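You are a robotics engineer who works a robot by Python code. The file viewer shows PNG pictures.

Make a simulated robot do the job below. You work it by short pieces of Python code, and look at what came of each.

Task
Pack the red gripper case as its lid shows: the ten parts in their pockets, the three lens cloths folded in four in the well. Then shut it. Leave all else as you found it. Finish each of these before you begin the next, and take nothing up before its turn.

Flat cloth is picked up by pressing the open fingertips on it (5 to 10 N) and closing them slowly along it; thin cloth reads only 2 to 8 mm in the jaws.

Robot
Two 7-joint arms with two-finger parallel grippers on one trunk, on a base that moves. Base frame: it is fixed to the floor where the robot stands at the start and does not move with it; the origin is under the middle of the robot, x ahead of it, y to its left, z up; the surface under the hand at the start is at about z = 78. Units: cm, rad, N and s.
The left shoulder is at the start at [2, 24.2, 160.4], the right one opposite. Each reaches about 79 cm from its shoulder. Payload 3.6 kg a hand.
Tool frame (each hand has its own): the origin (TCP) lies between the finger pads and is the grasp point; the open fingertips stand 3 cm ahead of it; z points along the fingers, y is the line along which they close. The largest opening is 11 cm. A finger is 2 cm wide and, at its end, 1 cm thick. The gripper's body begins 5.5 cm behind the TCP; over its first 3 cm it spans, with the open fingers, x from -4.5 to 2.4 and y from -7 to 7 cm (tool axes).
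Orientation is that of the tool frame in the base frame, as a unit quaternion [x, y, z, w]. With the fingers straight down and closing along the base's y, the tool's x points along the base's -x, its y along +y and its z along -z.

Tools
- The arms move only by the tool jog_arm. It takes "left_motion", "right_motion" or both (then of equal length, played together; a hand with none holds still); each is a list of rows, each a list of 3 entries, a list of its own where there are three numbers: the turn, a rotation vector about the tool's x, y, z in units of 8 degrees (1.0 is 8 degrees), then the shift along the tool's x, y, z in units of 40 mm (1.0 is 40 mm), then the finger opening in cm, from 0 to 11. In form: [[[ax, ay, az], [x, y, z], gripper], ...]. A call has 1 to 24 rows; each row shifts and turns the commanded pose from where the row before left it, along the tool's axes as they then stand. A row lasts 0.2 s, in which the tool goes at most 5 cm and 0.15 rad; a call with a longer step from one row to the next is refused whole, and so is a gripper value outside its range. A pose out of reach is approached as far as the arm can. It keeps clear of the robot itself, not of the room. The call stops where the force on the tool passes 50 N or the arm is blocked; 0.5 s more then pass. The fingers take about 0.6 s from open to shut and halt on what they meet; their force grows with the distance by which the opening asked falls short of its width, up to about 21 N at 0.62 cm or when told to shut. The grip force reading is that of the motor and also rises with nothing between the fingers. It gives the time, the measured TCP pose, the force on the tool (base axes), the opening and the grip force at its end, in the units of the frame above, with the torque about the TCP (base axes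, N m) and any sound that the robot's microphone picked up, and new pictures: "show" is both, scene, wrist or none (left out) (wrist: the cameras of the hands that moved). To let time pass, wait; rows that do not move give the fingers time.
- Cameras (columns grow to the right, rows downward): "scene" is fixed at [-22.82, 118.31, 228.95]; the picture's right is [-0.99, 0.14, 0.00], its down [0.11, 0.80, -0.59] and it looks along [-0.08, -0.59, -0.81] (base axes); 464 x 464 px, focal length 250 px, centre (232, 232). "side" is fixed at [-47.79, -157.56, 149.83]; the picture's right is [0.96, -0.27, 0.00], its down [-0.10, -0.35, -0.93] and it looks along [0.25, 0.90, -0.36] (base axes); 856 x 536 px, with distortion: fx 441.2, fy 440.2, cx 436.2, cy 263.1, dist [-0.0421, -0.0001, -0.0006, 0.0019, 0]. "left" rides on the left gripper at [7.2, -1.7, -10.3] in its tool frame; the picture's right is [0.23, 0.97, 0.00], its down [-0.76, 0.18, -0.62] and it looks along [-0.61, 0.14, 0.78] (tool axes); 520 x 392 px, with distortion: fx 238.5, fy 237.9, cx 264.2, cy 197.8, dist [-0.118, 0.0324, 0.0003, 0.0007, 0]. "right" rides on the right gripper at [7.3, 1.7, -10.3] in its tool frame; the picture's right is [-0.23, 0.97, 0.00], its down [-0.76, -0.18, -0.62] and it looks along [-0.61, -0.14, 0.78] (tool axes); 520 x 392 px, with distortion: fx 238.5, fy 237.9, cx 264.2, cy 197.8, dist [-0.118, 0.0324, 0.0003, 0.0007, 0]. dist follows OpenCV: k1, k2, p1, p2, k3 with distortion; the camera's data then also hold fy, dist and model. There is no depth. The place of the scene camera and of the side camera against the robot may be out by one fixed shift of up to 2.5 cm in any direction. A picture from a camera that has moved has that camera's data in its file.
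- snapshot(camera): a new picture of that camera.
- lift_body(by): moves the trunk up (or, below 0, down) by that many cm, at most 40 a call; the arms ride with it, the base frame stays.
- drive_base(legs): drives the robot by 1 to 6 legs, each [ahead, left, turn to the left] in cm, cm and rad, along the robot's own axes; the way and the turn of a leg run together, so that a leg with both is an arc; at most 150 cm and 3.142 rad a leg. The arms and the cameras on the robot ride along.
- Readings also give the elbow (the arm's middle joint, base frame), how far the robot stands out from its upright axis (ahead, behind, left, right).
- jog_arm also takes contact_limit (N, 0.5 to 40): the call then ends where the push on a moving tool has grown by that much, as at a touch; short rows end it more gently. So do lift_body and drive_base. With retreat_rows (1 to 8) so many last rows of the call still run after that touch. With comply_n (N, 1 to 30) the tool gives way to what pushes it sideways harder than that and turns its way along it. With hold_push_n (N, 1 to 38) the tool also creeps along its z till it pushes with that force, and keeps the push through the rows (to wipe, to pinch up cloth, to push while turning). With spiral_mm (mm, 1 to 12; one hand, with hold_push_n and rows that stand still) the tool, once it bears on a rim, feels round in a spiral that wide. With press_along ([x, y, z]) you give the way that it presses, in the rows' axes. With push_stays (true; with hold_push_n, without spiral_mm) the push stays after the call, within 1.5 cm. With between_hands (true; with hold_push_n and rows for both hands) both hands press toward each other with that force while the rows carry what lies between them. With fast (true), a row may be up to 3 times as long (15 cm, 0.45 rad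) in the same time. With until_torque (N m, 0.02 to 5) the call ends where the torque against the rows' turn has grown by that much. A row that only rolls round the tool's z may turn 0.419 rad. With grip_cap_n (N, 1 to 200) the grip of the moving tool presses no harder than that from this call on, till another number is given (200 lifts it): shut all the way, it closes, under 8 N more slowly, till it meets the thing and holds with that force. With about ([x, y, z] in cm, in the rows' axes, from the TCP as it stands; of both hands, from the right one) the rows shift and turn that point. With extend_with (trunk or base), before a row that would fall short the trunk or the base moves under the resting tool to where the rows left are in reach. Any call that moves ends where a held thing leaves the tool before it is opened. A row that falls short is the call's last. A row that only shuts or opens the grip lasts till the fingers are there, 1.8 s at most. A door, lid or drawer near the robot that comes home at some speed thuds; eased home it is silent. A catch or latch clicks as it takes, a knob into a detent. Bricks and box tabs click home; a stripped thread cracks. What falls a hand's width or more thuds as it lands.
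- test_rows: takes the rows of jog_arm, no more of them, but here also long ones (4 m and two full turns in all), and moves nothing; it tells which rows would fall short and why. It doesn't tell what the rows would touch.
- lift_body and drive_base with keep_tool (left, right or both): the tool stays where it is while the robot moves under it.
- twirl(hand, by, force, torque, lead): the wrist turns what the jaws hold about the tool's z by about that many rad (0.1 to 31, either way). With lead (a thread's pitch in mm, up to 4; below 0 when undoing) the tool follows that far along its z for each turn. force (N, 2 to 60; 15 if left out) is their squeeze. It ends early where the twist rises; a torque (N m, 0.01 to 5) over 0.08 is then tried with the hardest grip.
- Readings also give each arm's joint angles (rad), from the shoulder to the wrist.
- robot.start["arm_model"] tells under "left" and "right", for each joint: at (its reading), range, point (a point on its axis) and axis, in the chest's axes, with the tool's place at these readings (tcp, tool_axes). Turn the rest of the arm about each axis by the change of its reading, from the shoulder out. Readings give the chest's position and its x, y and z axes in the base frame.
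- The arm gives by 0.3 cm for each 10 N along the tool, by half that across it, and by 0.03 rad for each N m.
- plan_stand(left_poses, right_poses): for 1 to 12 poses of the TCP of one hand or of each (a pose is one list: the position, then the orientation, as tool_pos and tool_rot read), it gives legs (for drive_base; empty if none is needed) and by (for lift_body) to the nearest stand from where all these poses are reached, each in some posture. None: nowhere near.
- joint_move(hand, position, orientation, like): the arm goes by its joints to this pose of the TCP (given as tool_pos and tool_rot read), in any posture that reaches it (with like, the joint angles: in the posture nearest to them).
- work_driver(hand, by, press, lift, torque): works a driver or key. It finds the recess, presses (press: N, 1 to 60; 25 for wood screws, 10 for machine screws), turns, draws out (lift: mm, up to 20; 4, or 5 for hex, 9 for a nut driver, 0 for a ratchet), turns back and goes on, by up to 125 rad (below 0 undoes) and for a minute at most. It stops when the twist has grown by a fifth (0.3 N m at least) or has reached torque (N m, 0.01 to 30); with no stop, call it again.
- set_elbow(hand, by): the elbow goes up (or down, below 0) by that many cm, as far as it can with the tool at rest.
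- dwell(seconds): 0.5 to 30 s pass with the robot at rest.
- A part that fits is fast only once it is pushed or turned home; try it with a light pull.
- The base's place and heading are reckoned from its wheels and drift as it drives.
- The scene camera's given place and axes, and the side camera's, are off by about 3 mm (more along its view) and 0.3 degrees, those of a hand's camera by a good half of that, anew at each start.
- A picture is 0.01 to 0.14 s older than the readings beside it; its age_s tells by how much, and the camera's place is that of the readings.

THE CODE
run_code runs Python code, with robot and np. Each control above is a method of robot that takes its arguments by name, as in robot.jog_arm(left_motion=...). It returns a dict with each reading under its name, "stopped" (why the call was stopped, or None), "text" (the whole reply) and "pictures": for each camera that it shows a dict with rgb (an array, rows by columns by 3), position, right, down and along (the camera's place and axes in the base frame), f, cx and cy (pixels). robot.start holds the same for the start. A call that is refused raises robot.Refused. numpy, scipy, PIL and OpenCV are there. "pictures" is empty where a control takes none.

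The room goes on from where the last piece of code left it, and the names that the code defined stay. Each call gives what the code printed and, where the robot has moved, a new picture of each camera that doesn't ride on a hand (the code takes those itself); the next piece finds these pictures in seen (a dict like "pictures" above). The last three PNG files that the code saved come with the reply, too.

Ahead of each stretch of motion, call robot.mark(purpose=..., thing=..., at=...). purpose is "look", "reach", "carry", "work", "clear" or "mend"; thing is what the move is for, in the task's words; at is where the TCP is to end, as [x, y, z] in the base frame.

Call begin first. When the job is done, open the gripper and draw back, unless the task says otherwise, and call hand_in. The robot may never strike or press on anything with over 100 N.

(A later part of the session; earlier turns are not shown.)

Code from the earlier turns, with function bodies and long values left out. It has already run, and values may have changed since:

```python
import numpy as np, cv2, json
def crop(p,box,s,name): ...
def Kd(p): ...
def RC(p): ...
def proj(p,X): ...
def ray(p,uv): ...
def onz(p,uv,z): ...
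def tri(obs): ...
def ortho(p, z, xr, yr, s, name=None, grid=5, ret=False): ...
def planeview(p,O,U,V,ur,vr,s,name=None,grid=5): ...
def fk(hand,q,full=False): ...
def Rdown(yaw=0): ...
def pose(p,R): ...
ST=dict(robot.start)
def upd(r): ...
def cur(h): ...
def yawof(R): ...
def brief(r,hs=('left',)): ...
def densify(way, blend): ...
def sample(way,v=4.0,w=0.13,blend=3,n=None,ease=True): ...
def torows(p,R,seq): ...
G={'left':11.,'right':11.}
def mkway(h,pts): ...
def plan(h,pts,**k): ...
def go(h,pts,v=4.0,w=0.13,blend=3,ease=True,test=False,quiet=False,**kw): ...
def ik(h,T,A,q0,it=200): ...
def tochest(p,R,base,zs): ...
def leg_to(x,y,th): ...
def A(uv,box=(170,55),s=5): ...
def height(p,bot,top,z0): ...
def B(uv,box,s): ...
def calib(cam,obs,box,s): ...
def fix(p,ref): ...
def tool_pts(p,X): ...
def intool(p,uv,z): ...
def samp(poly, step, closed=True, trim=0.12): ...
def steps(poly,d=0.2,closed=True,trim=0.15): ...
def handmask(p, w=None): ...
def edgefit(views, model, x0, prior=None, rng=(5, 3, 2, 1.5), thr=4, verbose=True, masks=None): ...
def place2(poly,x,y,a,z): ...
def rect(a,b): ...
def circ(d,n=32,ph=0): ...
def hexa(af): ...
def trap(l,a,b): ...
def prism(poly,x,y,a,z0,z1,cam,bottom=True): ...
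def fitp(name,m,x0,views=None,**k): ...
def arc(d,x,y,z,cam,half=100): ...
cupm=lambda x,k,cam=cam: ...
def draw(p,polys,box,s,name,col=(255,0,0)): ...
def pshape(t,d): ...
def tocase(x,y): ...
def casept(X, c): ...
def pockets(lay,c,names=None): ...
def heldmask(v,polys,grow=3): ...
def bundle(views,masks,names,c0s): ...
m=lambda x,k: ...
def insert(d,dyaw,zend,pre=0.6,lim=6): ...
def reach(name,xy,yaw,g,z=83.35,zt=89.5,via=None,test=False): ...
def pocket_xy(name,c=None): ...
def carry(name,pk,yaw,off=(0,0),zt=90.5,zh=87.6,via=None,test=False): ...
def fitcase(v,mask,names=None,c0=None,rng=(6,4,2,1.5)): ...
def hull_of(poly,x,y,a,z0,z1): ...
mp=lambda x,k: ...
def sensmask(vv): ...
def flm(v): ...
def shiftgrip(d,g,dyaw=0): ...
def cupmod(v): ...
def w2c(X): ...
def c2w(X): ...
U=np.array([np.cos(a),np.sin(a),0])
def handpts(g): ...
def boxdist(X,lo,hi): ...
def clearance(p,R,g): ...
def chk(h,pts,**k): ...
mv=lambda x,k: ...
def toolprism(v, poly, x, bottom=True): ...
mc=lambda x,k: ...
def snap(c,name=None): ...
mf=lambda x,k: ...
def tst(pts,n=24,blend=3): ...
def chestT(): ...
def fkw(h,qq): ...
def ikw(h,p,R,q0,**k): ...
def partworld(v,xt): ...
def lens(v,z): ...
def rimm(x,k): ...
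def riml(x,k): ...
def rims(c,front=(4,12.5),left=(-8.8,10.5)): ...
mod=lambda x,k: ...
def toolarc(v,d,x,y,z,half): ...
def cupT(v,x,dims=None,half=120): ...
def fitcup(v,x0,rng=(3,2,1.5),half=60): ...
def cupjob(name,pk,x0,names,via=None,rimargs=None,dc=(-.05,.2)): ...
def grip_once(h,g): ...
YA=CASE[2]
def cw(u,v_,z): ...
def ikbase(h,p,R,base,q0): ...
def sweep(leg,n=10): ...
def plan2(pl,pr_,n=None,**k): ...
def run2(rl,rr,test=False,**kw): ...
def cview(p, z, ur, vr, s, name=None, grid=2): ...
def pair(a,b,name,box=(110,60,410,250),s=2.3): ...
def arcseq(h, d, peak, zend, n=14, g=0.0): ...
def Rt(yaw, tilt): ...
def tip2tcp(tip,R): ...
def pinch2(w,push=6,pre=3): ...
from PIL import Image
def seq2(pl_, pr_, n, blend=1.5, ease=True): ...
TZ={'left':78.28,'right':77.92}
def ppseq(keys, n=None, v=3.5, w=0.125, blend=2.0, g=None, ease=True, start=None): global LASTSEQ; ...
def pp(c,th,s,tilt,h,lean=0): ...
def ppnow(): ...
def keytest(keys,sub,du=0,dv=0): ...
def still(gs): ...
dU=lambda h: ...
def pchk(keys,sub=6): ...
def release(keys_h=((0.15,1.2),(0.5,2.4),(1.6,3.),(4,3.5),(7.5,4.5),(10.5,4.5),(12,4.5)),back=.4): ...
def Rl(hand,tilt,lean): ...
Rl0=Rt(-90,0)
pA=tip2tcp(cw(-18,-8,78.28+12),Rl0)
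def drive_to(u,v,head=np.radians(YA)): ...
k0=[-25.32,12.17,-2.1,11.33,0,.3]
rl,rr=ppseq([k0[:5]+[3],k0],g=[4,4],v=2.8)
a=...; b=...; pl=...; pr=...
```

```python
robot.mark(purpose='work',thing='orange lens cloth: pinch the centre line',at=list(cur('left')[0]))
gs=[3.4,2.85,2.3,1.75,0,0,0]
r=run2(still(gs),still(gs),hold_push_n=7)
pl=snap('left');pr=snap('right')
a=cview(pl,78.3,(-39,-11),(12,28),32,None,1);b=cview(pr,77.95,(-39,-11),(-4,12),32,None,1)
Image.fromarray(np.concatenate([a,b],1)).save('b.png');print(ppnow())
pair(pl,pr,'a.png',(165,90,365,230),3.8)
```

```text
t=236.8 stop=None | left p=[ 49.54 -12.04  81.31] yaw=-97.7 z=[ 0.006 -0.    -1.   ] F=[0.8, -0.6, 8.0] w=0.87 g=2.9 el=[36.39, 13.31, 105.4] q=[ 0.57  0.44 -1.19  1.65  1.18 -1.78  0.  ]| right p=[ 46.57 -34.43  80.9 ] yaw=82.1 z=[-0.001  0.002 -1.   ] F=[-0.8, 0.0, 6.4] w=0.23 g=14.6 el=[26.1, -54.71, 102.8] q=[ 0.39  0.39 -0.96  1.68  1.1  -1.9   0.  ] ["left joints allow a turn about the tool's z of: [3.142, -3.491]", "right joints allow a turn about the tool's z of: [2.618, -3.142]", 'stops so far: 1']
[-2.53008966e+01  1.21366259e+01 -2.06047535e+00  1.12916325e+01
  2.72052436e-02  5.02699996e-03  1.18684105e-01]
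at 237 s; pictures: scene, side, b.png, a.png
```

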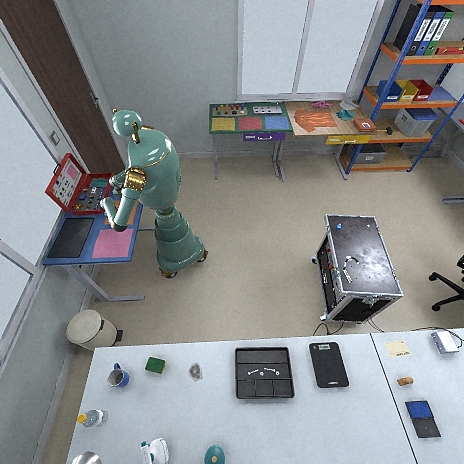

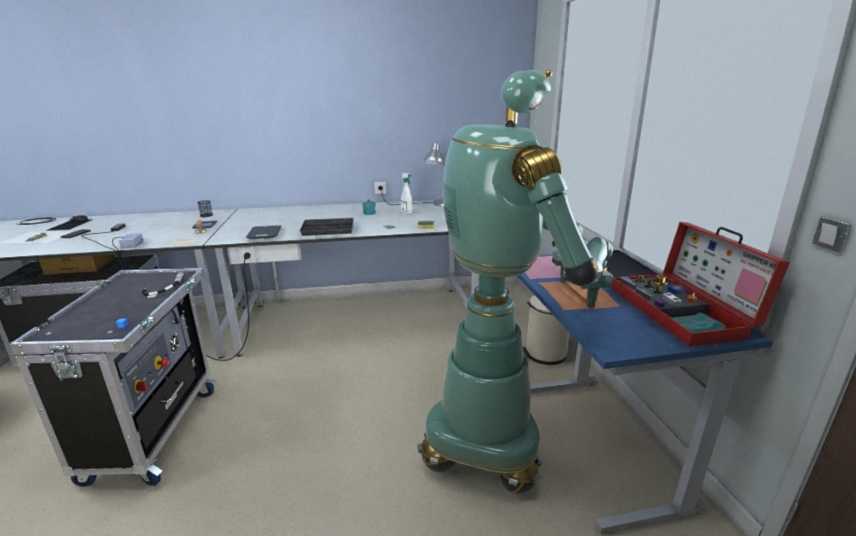

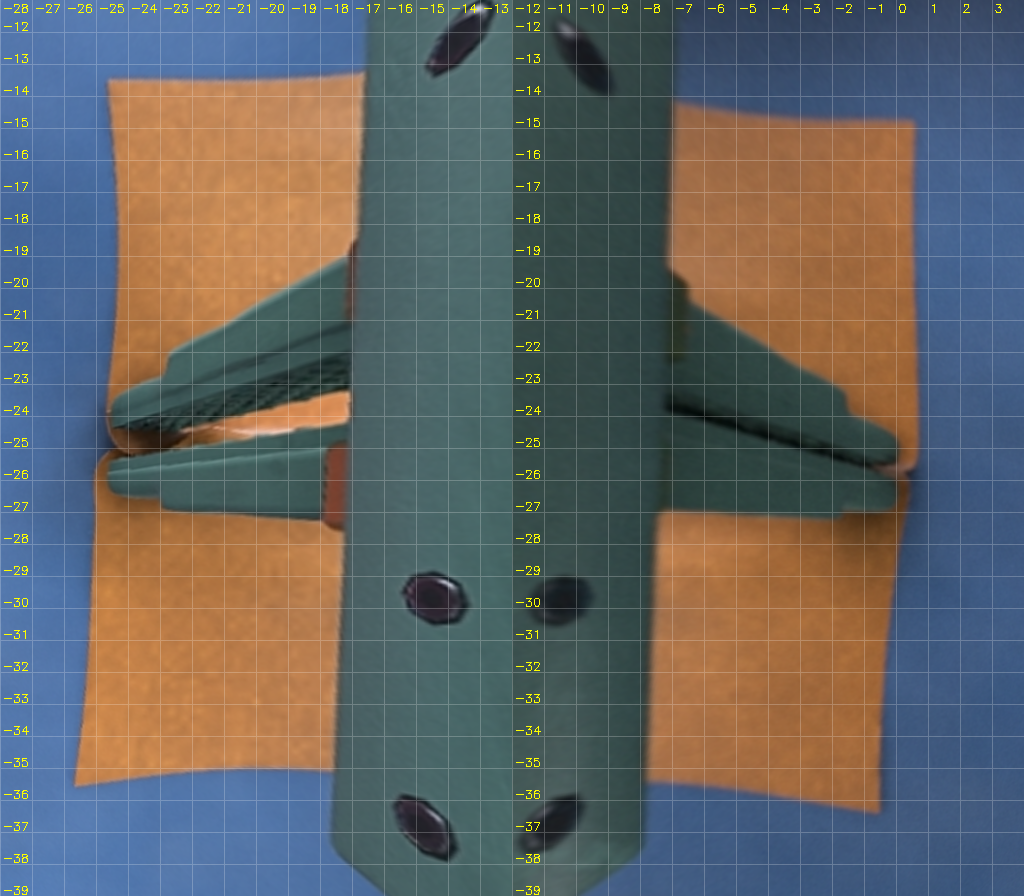

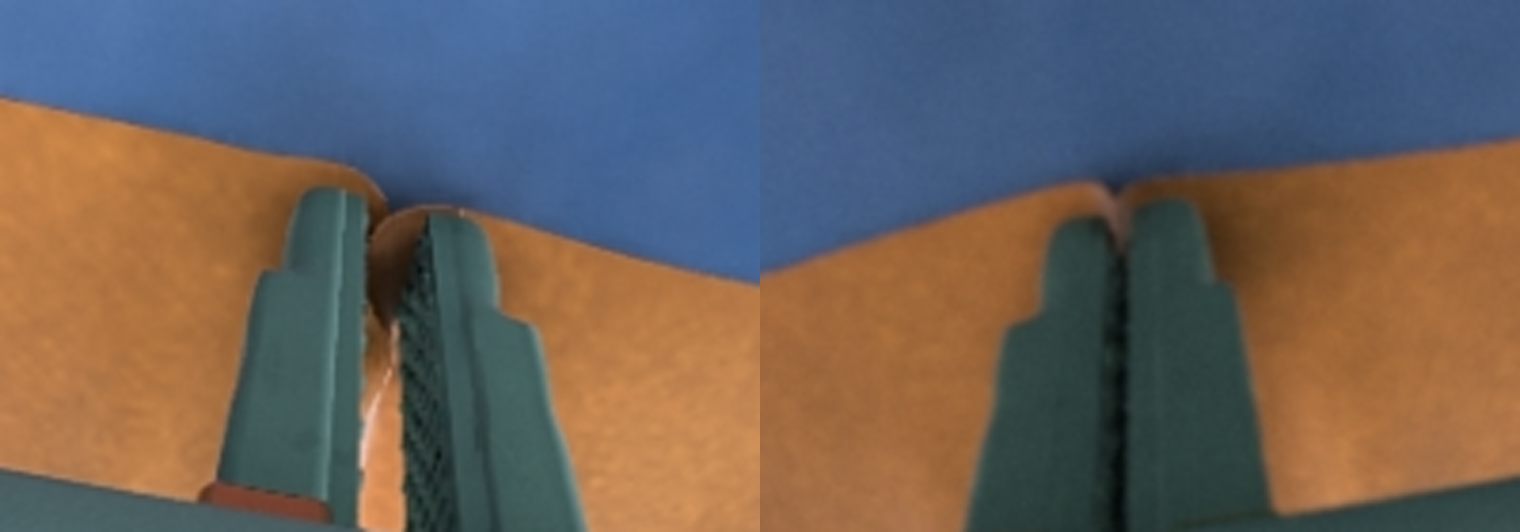

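```python
r=run2(still([0]),still([0]))
k=ppnow()
if ST['left_width']>.05 and ST['right_width']>.05:
    rl,rr=ppseq([[k[0]-1.2,k[1],k[2],k[3],0,5],[-29.5,k[1],k[2],k[3],0,11],[-32,k[1],k[2],k[3],0,12.6]],v=2.2,g=[0,0,0])
    if run2(rl,rr,test=True):
        robot.mark(purpose='work',thing='orange lens cloth: first fold',at=list(pp((-17.8,k[1]),k[2],k[3],0,.7)['left'][0]))
        r=run2(rl,rr)
pl=snap('left');pr=snap('right')
pair(pl,pr,'a.png',(115,40,415,240),2.6);crop(snap('side'),(520,230,650,330),8,'c.png');print(ppnow())
```

```text
t=237.1 stop=None | left p=[ 49.54 -12.04  81.31] yaw=-97.7 z=[ 0.006 -0.    -1.   ] F=[0.9, -0.6, 8.4] w=0.87 g=2.4 el=[36.39, 13.31, 105.4] q=[ 0.57  0.44 -1.19  1.65  1.18 -1.78  0.  ]| right p=[ 46.58 -34.43  80.9 ] yaw=82.1 z=[-0.001  0.002 -1.   ] F=[-0.8, -0.2, 6.4] w=0.23 g=14.5 el=[26.1, -54.71, 102.8] q=[ 0.39  0.39 -0.96  1.68  1.1  -1.9   0.  ] ["left joints allow a turn about the tool's z of: [3.142, -3.491]", "right joints allow a turn about the tool's z of: [2.618, -3.142]", 'stops so far: 1']
9 every row is in reach
t=239.5 stop=None | left p=[ 42.98 -11.33  93.63] yaw=-97.9 z=[-0.006  0.    -1.   ] F=[0.0, -1.1, 0.0] w=0.23 g=14.1 el=[38.69, 17.01, 108.89] q=[ 0.7   0.58 -1.26  2.19  1.59 -2.22  0.57]| right p=[ 39.83 -33.82  93.25] yaw=82.5 z=[ 0.003 -0.    -1.   ] F=[0.3, 1.2, -0.2] w=0.23 g=14.1 el=[26.6, -58.5, 104.78] q=[ 0.44  0.52 -1.02  2.23  1.59 -2.47  0.66] ["left joints allow a turn about the tool's z of: [3.491, -2.443]", "right joints allow a turn about the tool's z of: [2.269, -3.665]", 'stops so far: 1']
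[-3.19940956e+01  1.21479617e+01 -2.35904424e+00  1.13538617e+01
  1.70845948e-02  1.23400300e+01 -8.08271856e-02]
at 240 s; pictures: scene, side, a.png, c.png
```

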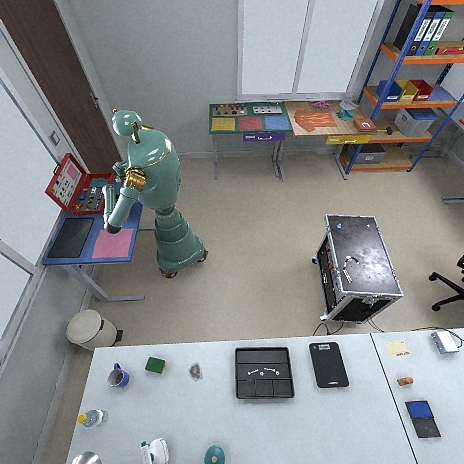

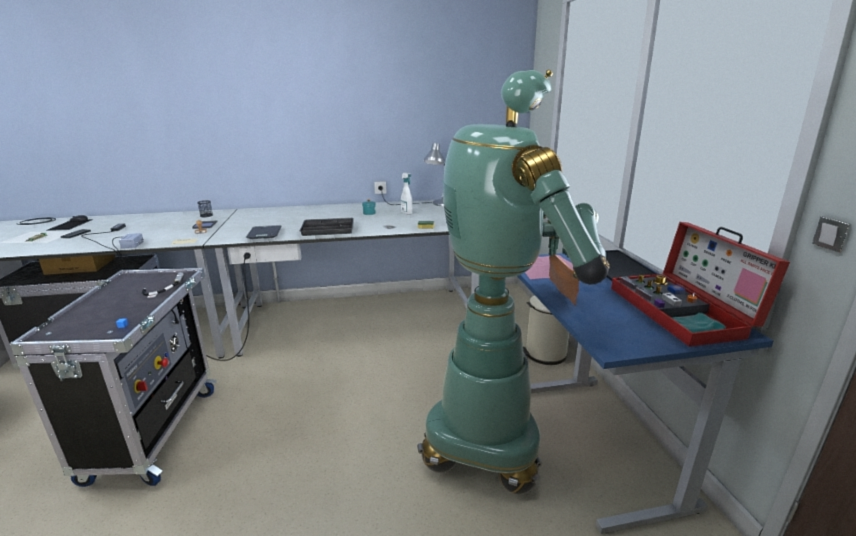

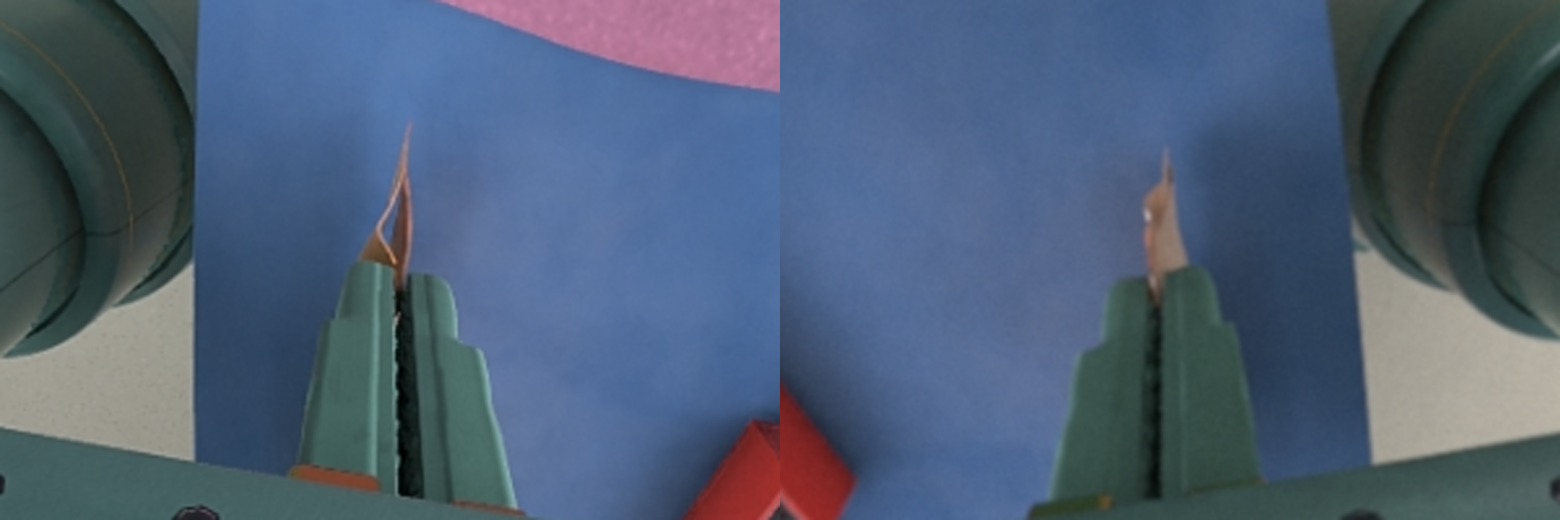

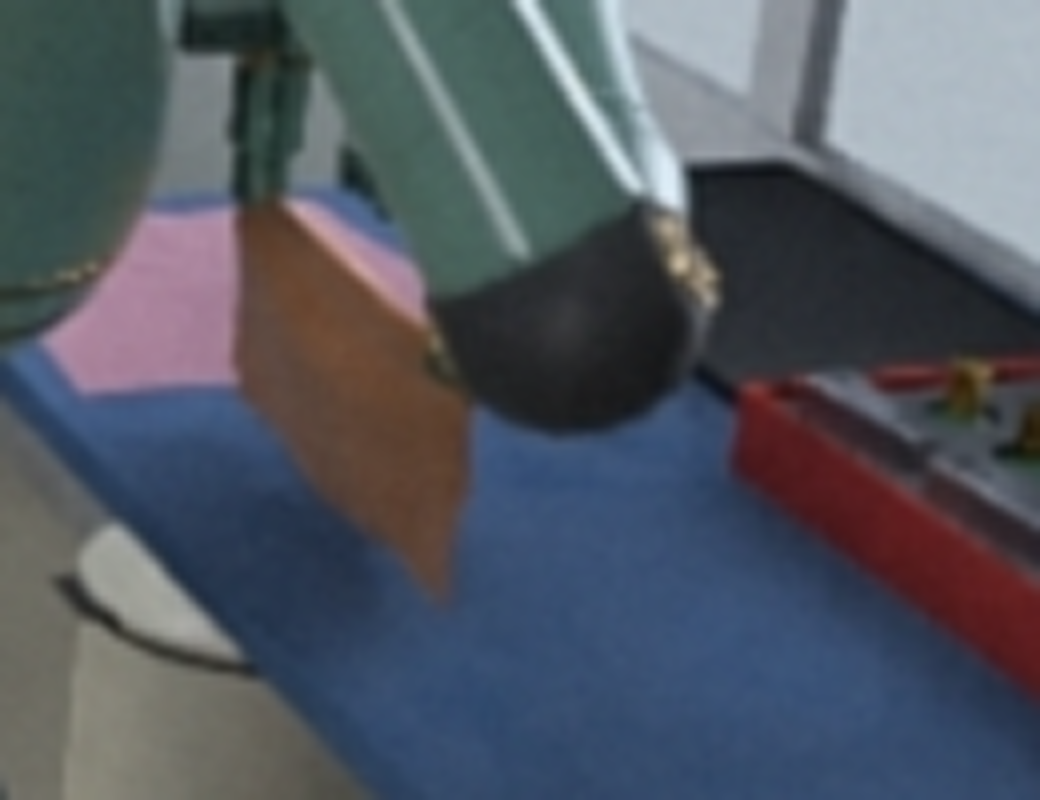

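```python
k=ppnow()
rl,rr=ppseq([[-28.5,k[1],k[2],k[3]-.03,0,10.6],[-22.5,k[1],k[2],k[3]-.03,0,5.2],[-18.3,k[1],k[2],k[3]-.03,0,.7]],v=1.8,g=[0,0,0])
if run2(rl,rr,test=True):
    r=run2(rl,rr)
pl=snap('left');pr=snap('right')
a=cview(pl,78.4,(-33,-14),(12,28),36,None,1);b=cview(pr,78.05,(-33,-14),(-4,12),36,None,1)
Image.fromarray(np.concatenate([a,b],1)).save('b.png');crop(snap('side'),(520,230,650,330),8,'c.png');print(ppnow())
```

```text
12 every row is in reach
t=243.8 stop=None | left p=[ 56.56 -12.71  82.1 ] yaw=-97.9 z=[-0.004 -0.001 -1.   ] F=[-1.8, -0.4, 5.3] w=0.30 g=14.8 el=[39.61, 9.99, 106.59] q=[ 0.69  0.34 -1.12  1.4   1.25 -1.76 -0.18]| right p=[ 53.48 -35.12  81.55] yaw=82.1 z=[-0.002 -0.001 -1.   ] F=[-0.1, 0.6, 0.2] w=0.23 g=14.0 el=[30.5, -52.29, 104.0] q=[ 0.53  0.29 -0.9   1.44  1.13 -1.87 -0.14] ["left joints allow a turn about the tool's z of: [2.793, -3.491]", "right joints allow a turn about the tool's z of: [2.793, -2.967]", 'stops so far: 1']
[-1.83174444e+01  1.21266372e+01 -2.25418487e+00  1.13100454e+01
  5.47036930e-03  7.25017997e-01 -1.56203126e-01]
at 244 s; pictures: scene, side, b.png, c.png
```

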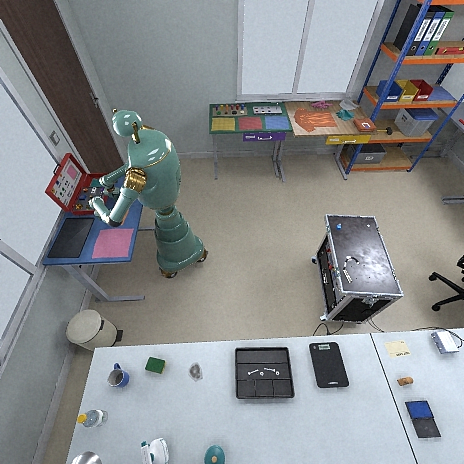

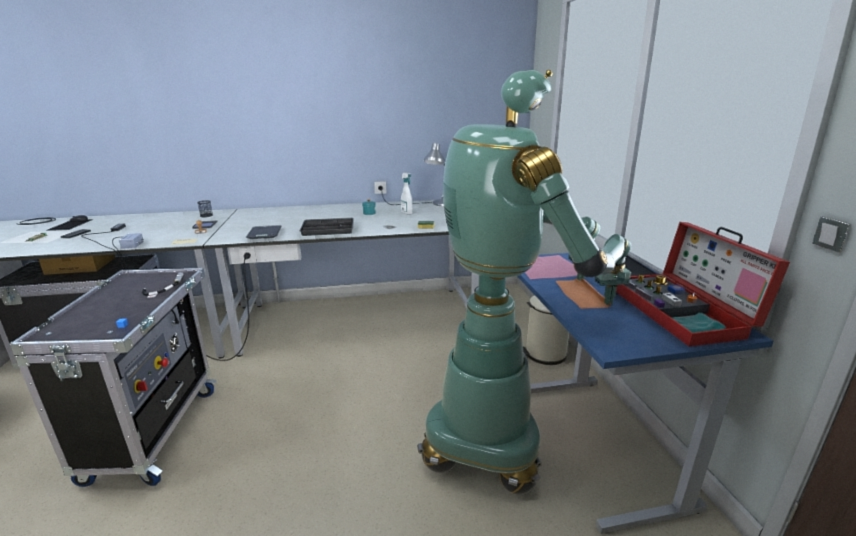

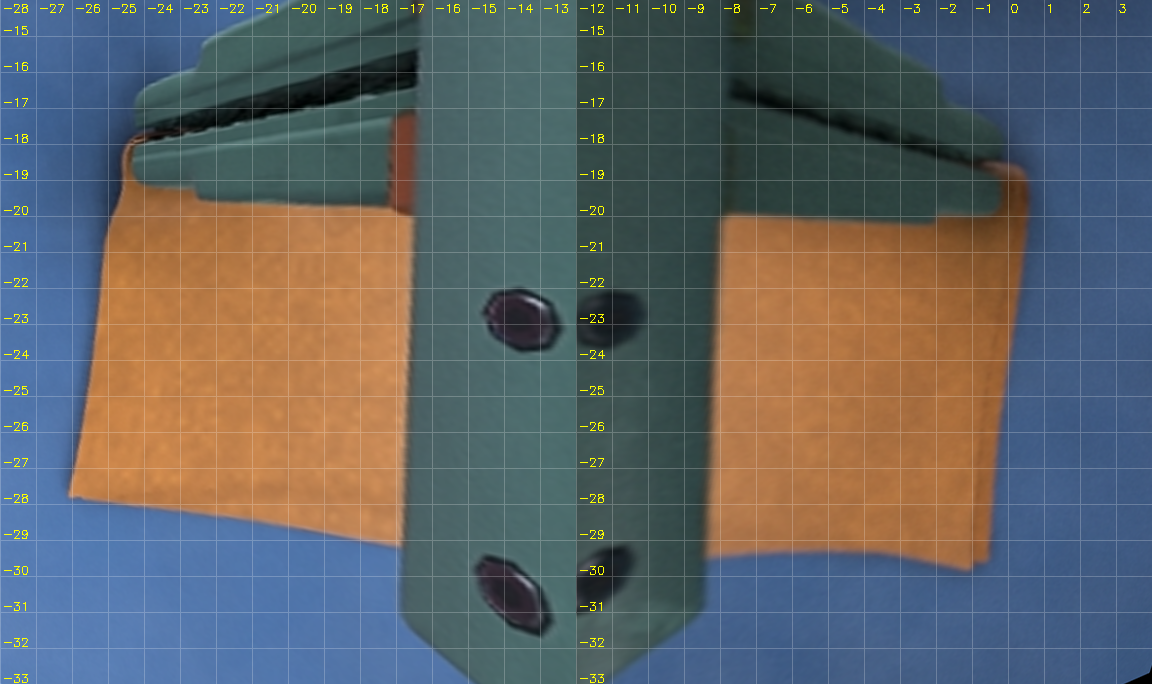

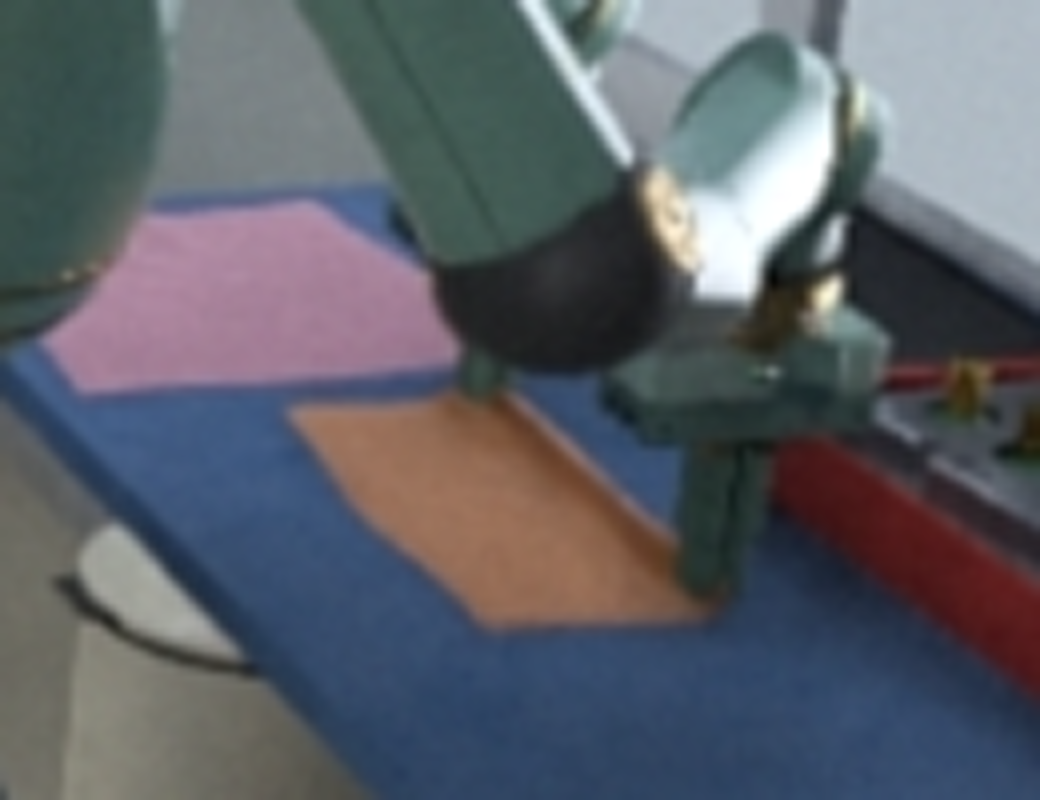

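```python
k=ppnow()
def rel_then(keys,g,gs=(1.3,2.6),dz=(.15,.5),**kw):
    # open in two rows, then flow on through the keys
    k=ppnow();G0=dict(G);G['left']=G['right']=gs[-1]
    ppseq(keys,g=g,**kw);G.update(G0);out=[]
    for h in TZ:
        p,R=cur(h);out.append(torows(p,R,[(p+[0,0,z],R,x) for z,x in zip(dz,gs)]+[(q if q[2]>p[2]+dz[-1] else np.r_[q[:2],p[2]+dz[-1]],Q,x) for q,Q,x in LASTSEQ[h]]))
    return out
rl,rr=rel_then([[k[0],k[1],k[2],k[3],0,4.5],[-21.5,12.2,45,8,6,6.5],[-23.5,12.2,88,5.2,12,3.5]],[3.4,3.6,3.6],w=.135)
if run2(rl,rr,test=True):
    robot.mark(purpose='reach',thing='orange lens cloth: second fold',at=list(pp((-23.5,12.2),88,5.2,12,0)['left'][0]))
    r=run2(rl,rr)
    pl=snap('left','oL1');pr=snap('right','oR1')
    Image.fromarray(np.concatenate([pl['rgb'],pr['rgb']],1)).resize((1560,588),Image.LANCZOS).save('a.png')
    a=cview(pl,78.35,(-33,-14),(-3,28),34,None,1);b=cview(pr,78.0,(-33,-14),(-3,28),34,None,1)
    Image.fromarray(np.concatenate([a,b],0)).save('b.png');print(ppnow())
```

```text
17 every row is in reach
t=247.6 stop=None | left p=[ 44.16 -22.54  84.48] yaw=-7.4 z=[ 0.208 -0.021 -0.978] F=[0.0, 0.3, 0.1] w=3.72 g=0.2 el=[29.01, 4.42, 100.49] q=[ 0.3   0.12 -1.08  1.76  0.77 -2.04  1.73]| right p=[ 55.63 -24.11  84.43] yaw=172.5 z=[-0.208  0.026 -0.978] F=[0.5, 0.1, 0.2] w=3.72 g=0.1 el=[37.9, -43.09, 108.31] q=[ 0.8  -0.01 -1.06  1.02  1.42 -1.96 -1.61] ["left joints allow a turn about the tool's z of: [5.585, -1.047]", "right joints allow a turn about the tool's z of: [4.712, -1.396]", 'stops so far: 1']
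[-23.46727875  12.22897061  87.59203494   5.16122938  12.06810306
   3.42135407   0.12241895]
at 248 s; pictures: scene, side, a.png, b.png
```

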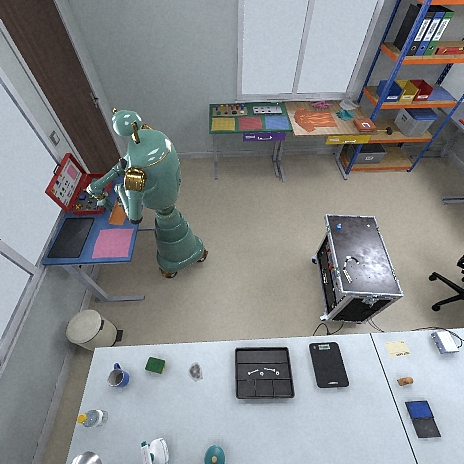

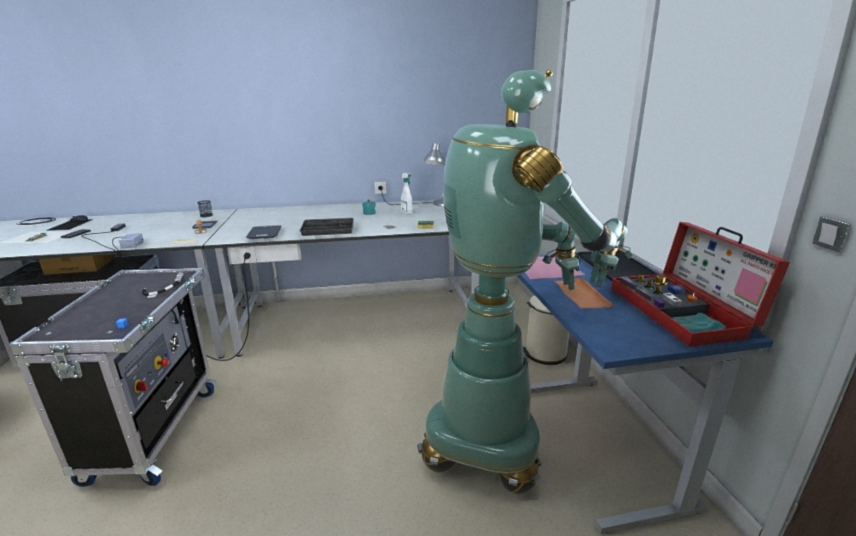

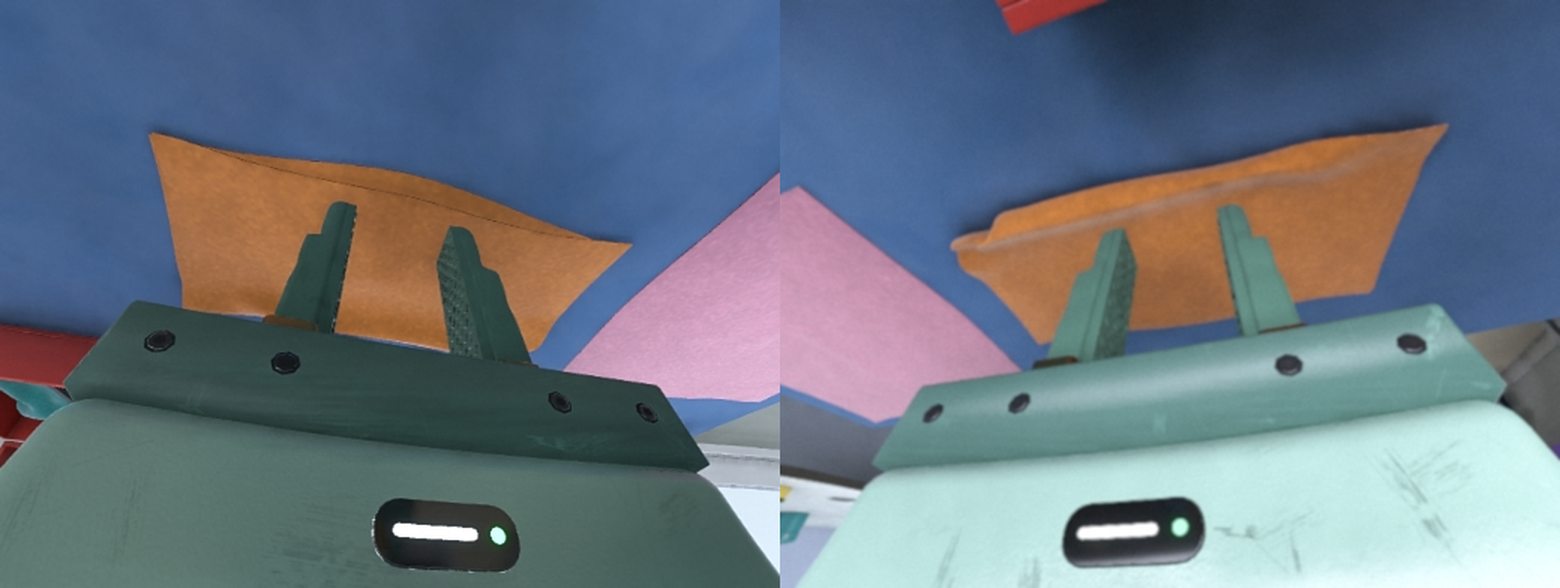

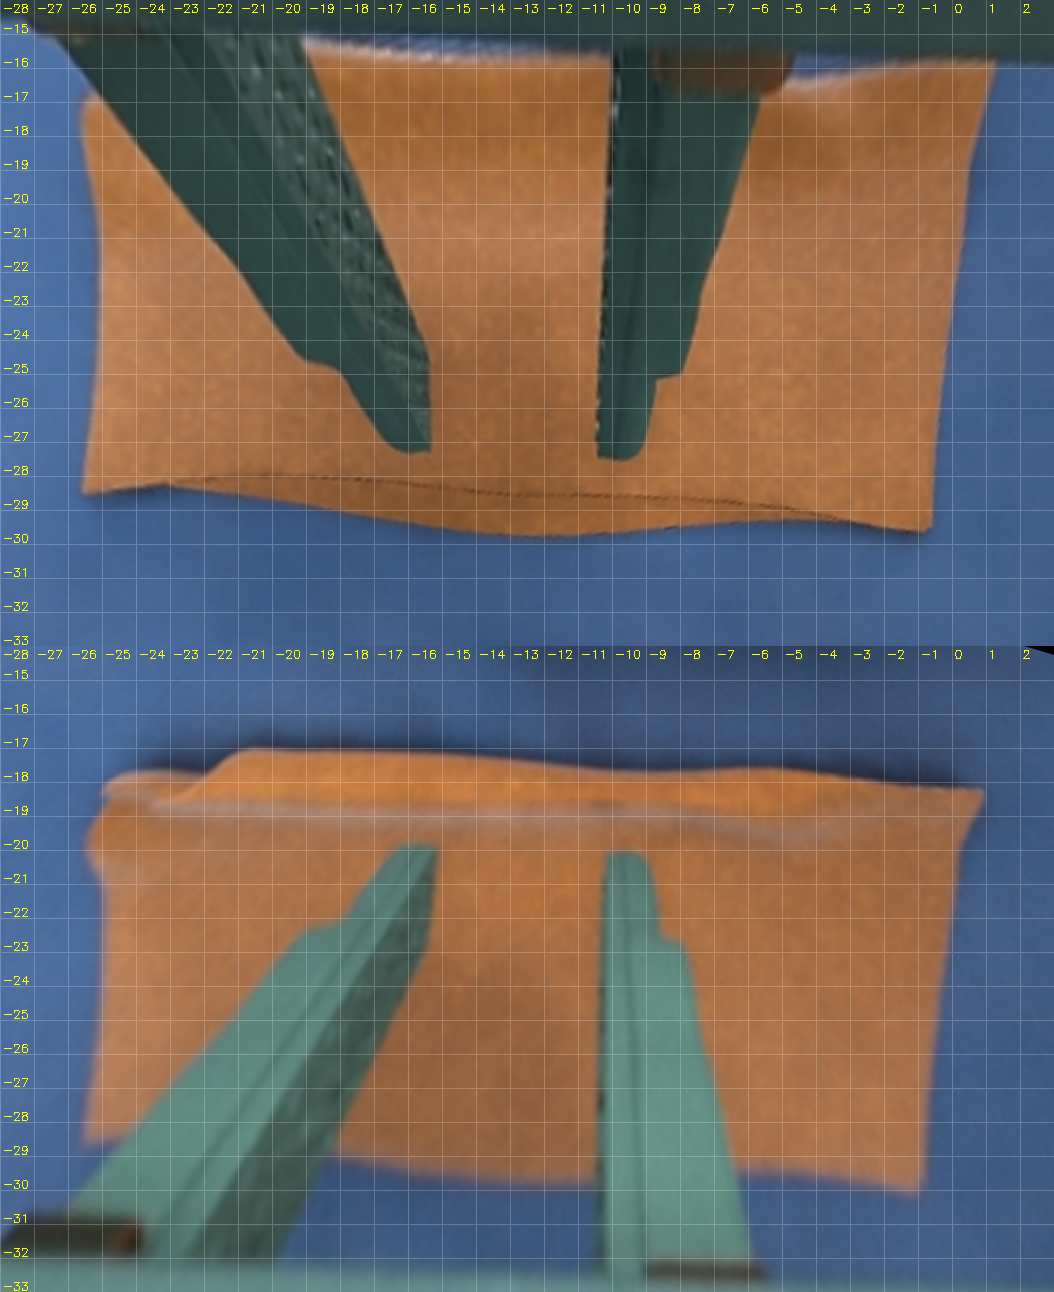

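```python
Q=pp((0,0),87,5,12,0);RLn,RRf=Q['left'][1],Q['right'][1]
pL=tip2tcp(cw(-28.27,13.1,78.68),RLn);pR=tip2tcp(cw(-18.6,12.3,78.45),RRf)
rl,rr=seq2([(pL+[0,0,1.7],RLn,3.7),(pL,RLn,3.7)],[(pR+[0,0,1.7],RRf,3.7),(pR,RRf,3.7)],5,blend=.5)
if run2(rl,rr,test=True):
    run2(rl,rr)
    run2(still([3.7]*4),still([3.7]*4),hold_push_n=7)
    pl=snap('left');pr=snap('right')
    pair(pl,pr,'a.png',(130,60,430,270),2.6)
    a=cview(pl,78.35,(-33,-23),(4,22),45,None,1);b=cview(pr,78.05,(-24,-14),(4,22),45,None,1)
    Image.fromarray(np.concatenate([b,a],0)).save('b.png');print(ppnow())
```

```text
5 every row is in reach
t=249.1 stop=None | left p=[ 44.58 -21.98  81.58] yaw=-8.4 z=[ 0.205 -0.031 -0.978] F=[0.2, -0.2, 0.2] w=3.72 g=0.0 el=[29.49, 5.41, 100.67] q=[ 0.32  0.16 -1.11  1.68  0.72 -1.88  1.66]| right p=[ 55.33 -23.75  81.35] yaw=171.6 z=[-0.203  0.031 -0.979] F=[0.3, 0.5, 0.6] w=3.69 g=0.1 el=[37.51, -41.8, 108.01] q=[ 0.78 -0.06 -1.08  0.9   1.34 -1.82 -1.71] ["left joints allow a turn about the tool's z of: [5.411, -1.396]", "right joints allow a turn about the tool's z of: [4.538, -1.222]", 'stops so far: 1']
t=250.1 stop=None | left p=[ 44.59 -22.02  81.44] yaw=-8.4 z=[ 0.207 -0.031 -0.978] F=[-0.9, 1.5, 6.5] w=3.72 g=0.5 el=[29.6, 5.31, 100.7] q=[ 0.32  0.15 -1.11  1.67  0.71 -1.87  1.65]| right p=[ 55.28 -23.74  81.1 ] yaw=171.6 z=[-0.202  0.027 -0.979] F=[0.8, -0.1, 6.7] w=3.72 g=0.3 el=[37.5, -41.6, 108.09] q=[ 0.78 -0.06 -1.08  0.88  1.33 -1.8  -1.72] ["left joints allow a turn about the tool's z of: [5.411, -1.222]", "right joints allow a turn about the tool's z of: [4.712, -1.222]", 'stops so far: 1']
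[-23.46145747  12.66372564  86.27237834   4.79485588  11.9050773
   0.2345762   -0.10066188]
at 250 s; pictures: scene, side, a.png, b.png
```

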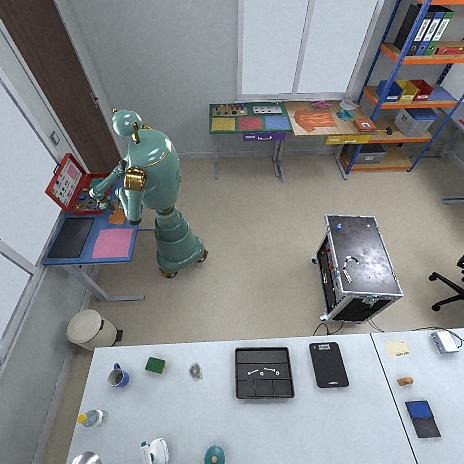

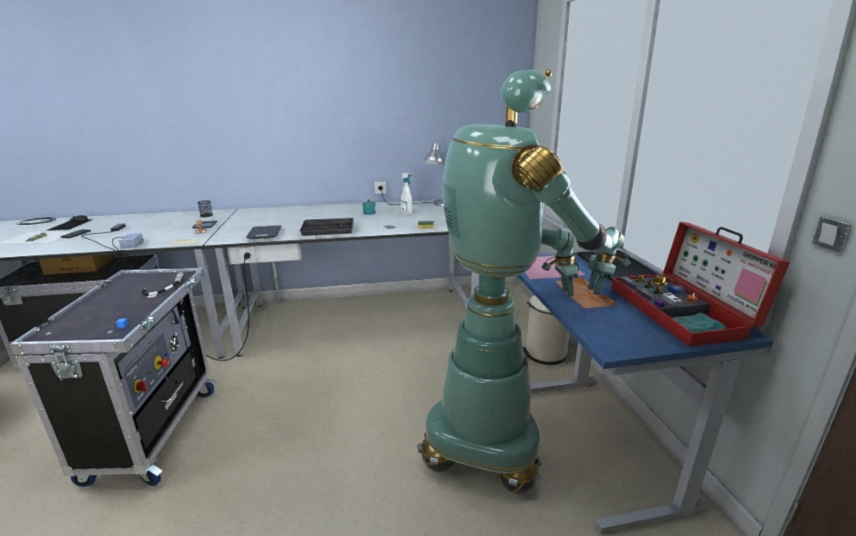

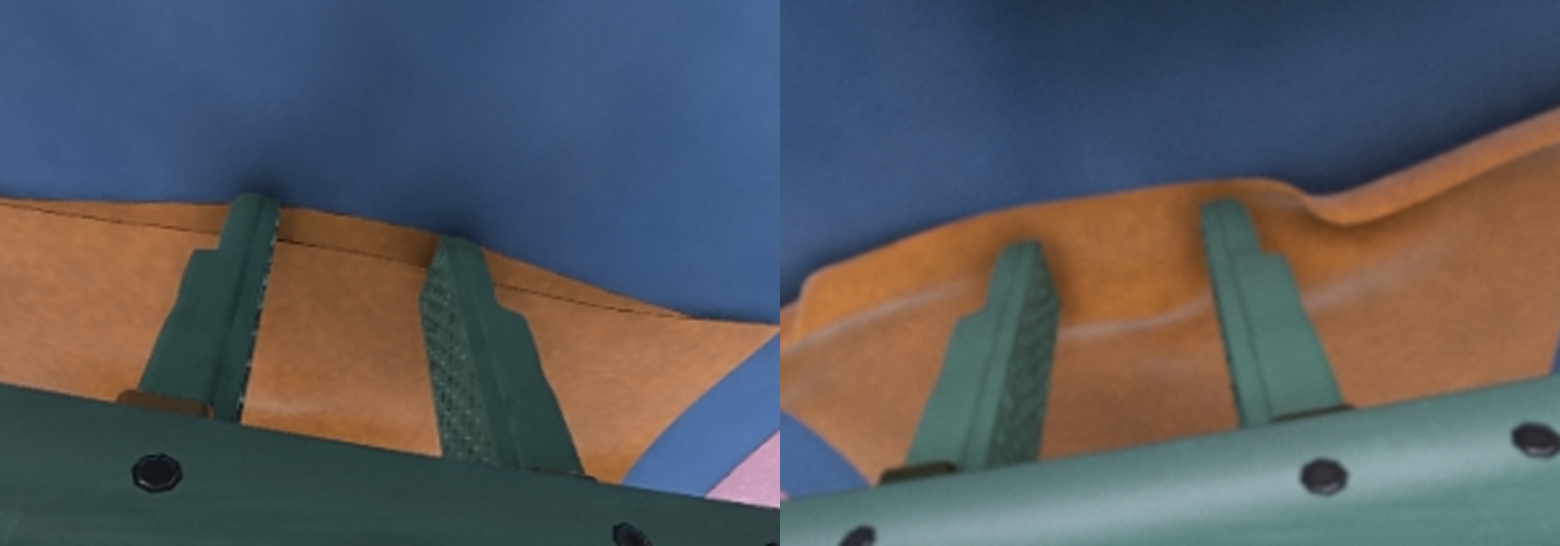

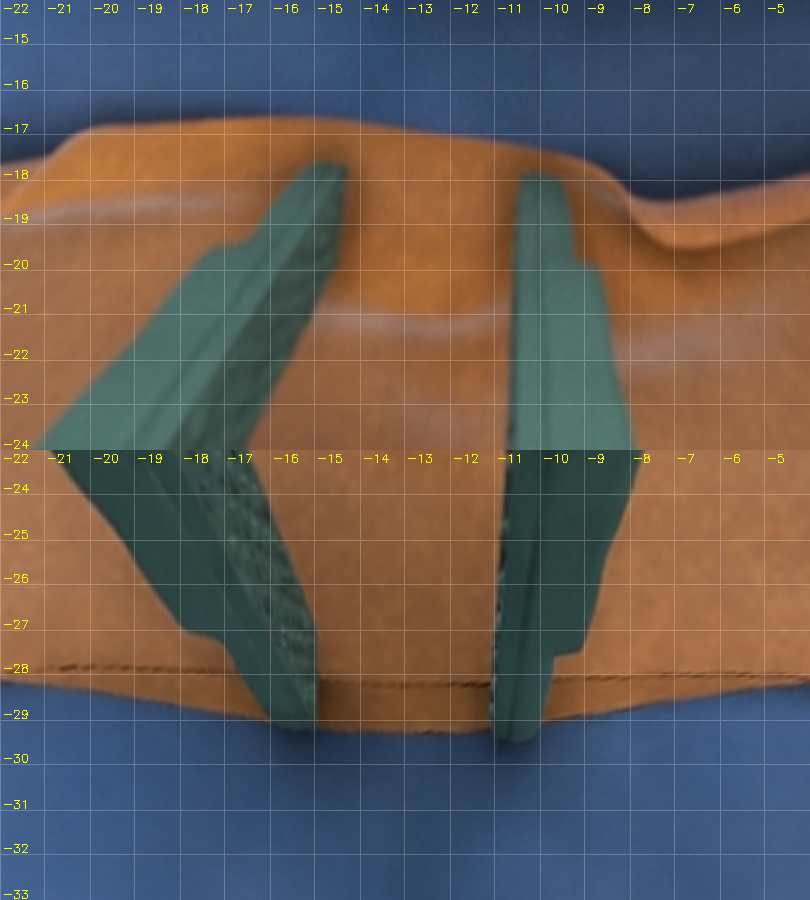

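```python
out=[]
for h,d in(('left',.4),('right',.6)):
    p,R=cur(h);out.append(torows(p,R,[(p+[0,0,.4],R,3.7),(p+[0,0,.4]+d*U,R,3.7),(p+[0,0,.1]+d*U,R,3.7)]))
run2(*out)
run2(still([3.7]*3),still([3.7]*3),hold_push_n=7)
pl=snap('left');pr=snap('right')
a=cview(pl,78.35,(-33,-23),(4,22),45,None,1);b=cview(pr,78.05,(-24,-14),(4,22),45,None,1)
Image.fromarray(np.concatenate([b,a],0)).save('b.png');print(ppnow())
```

```text
t=251.1 stop=None | left p=[ 45.02 -22.    81.46] yaw=-8.4 z=[ 0.205 -0.031 -0.978] F=[-0.7, 1.1, 3.6] w=3.72 g=0.1 el=[29.79, 5.21, 100.72] q=[ 0.33  0.15 -1.1   1.66  0.72 -1.86  1.64]| right p=[ 55.85 -23.82  81.09] yaw=171.5 z=[-0.203  0.031 -0.979] F=[-1.0, -0.4, 3.8] w=3.72 g=0.4 el=[37.8, -41.18, 108.4] q=[ 0.79 -0.08 -1.07  0.84  1.33 -1.79 -1.75] ["left joints allow a turn about the tool's z of: [5.411, -1.222]", "right joints allow a turn about the tool's z of: [4.887, -1.222]", 'stops so far: 1']
t=252.2 stop=None | left p=[ 45.01 -21.99  81.46] yaw=-8.4 z=[ 0.205 -0.031 -0.978] F=[-0.9, 1.5, 6.2] w=3.72 g=0.1 el=[29.79, 5.21, 100.72] q=[ 0.33  0.15 -1.1   1.66  0.72 -1.86  1.64]| right p=[ 55.83 -23.73  81.07] yaw=171.6 z=[-0.197  0.029 -0.98 ] F=[0.1, 0.7, 8.5] w=3.69 g=0.0 el=[37.8, -41.18, 108.4] q=[ 0.79 -0.08 -1.08  0.84  1.32 -1.78 -1.74] ["left joints allow a turn about the tool's z of: [5.411, -1.222]", "right joints allow a turn about the tool's z of: [4.887, -1.222]", 'stops so far: 1']
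[-2.29778016e+01  1.27335940e+01  8.63238113e+01  4.86909072e+00
  1.17399437e+01  2.27794923e-01 -3.76981424e-02]
at 252 s; pictures: scene, side, b.png
```

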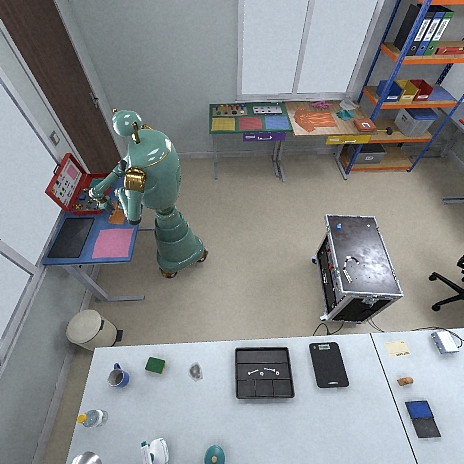

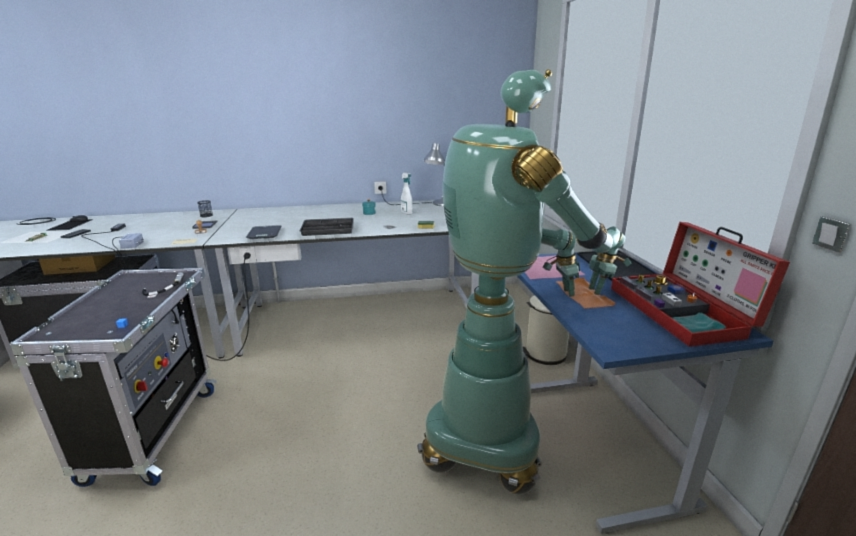

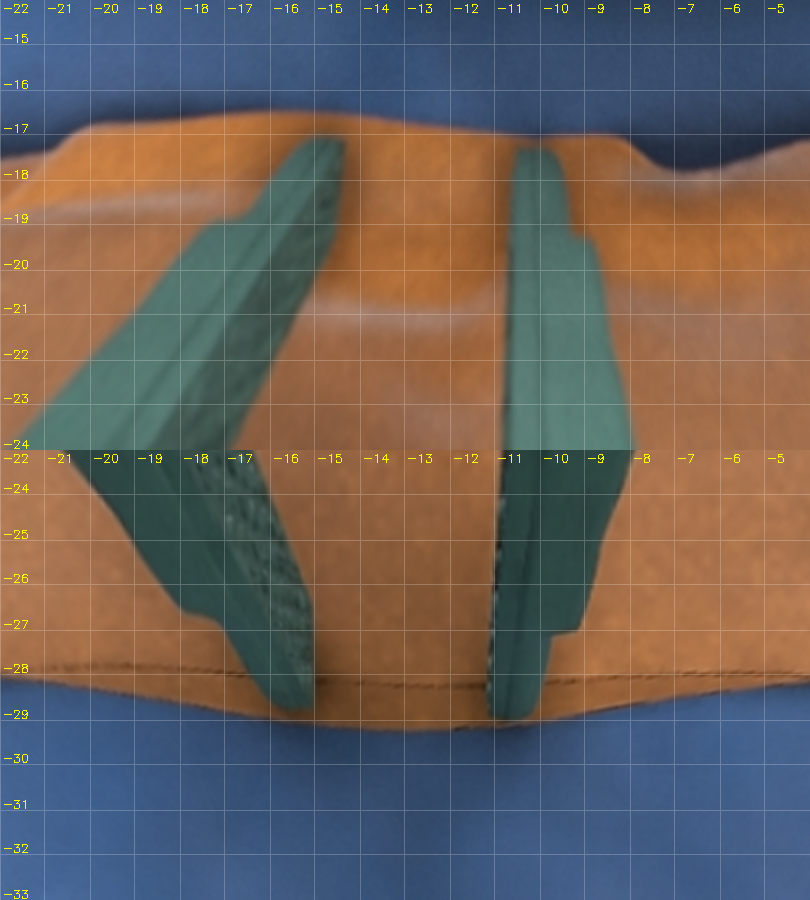

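```python
robot.mark(purpose='work',thing='orange lens cloth: pinch the centre line',at=list(cur('left')[0]))
gs=[3.1,2.5,1.9,0,0]
r=run2(still(gs),still(gs),hold_push_n=7)
pl=snap('left');pr=snap('right')
a=cview(pl,78.35,(-32,-18),(-2,28),36,None,1);b=cview(pr,78.05,(-28,-14),(-2,28),36,None,1)
Image.fromarray(np.concatenate([b,a],0)).save('b.png');print(ppnow())
pair(pl,pr,'a.png',(165,90,365,230),3.8)
```

```text
t=258.8 stop=None | left p=[ 45.08 -22.06  81.48] yaw=-8.5 z=[ 0.207 -0.033 -0.978] F=[-0.8, -0.2, 7.8] w=0.34 g=14.3 el=[29.79, 5.21, 100.72] q=[ 0.33  0.15 -1.1   1.66  0.71 -1.86  1.63]| right p=[ 55.87 -23.89  81.08] yaw=171.2 z=[-0.195  0.029 -0.98 ] F=[-0.4, -2.2, 6.8] w=0.00 g=1.3 el=[37.79, -41.29, 108.38] q=[ 0.79 -0.07 -1.08  0.84  1.32 -1.78 -1.74] ["left joints allow a turn about the tool's z of: [5.411, -1.222]", "right joints allow a turn about the tool's z of: [4.887, -1.222]", 'stops so far: 1']
[-2.29059635e+01  1.26221907e+01  8.58212156e+01  4.86151448e+00
  1.17420804e+01  2.42855654e-01 -7.11707906e-02]
at 259 s; pictures: scene, side, b.png, a.png
```

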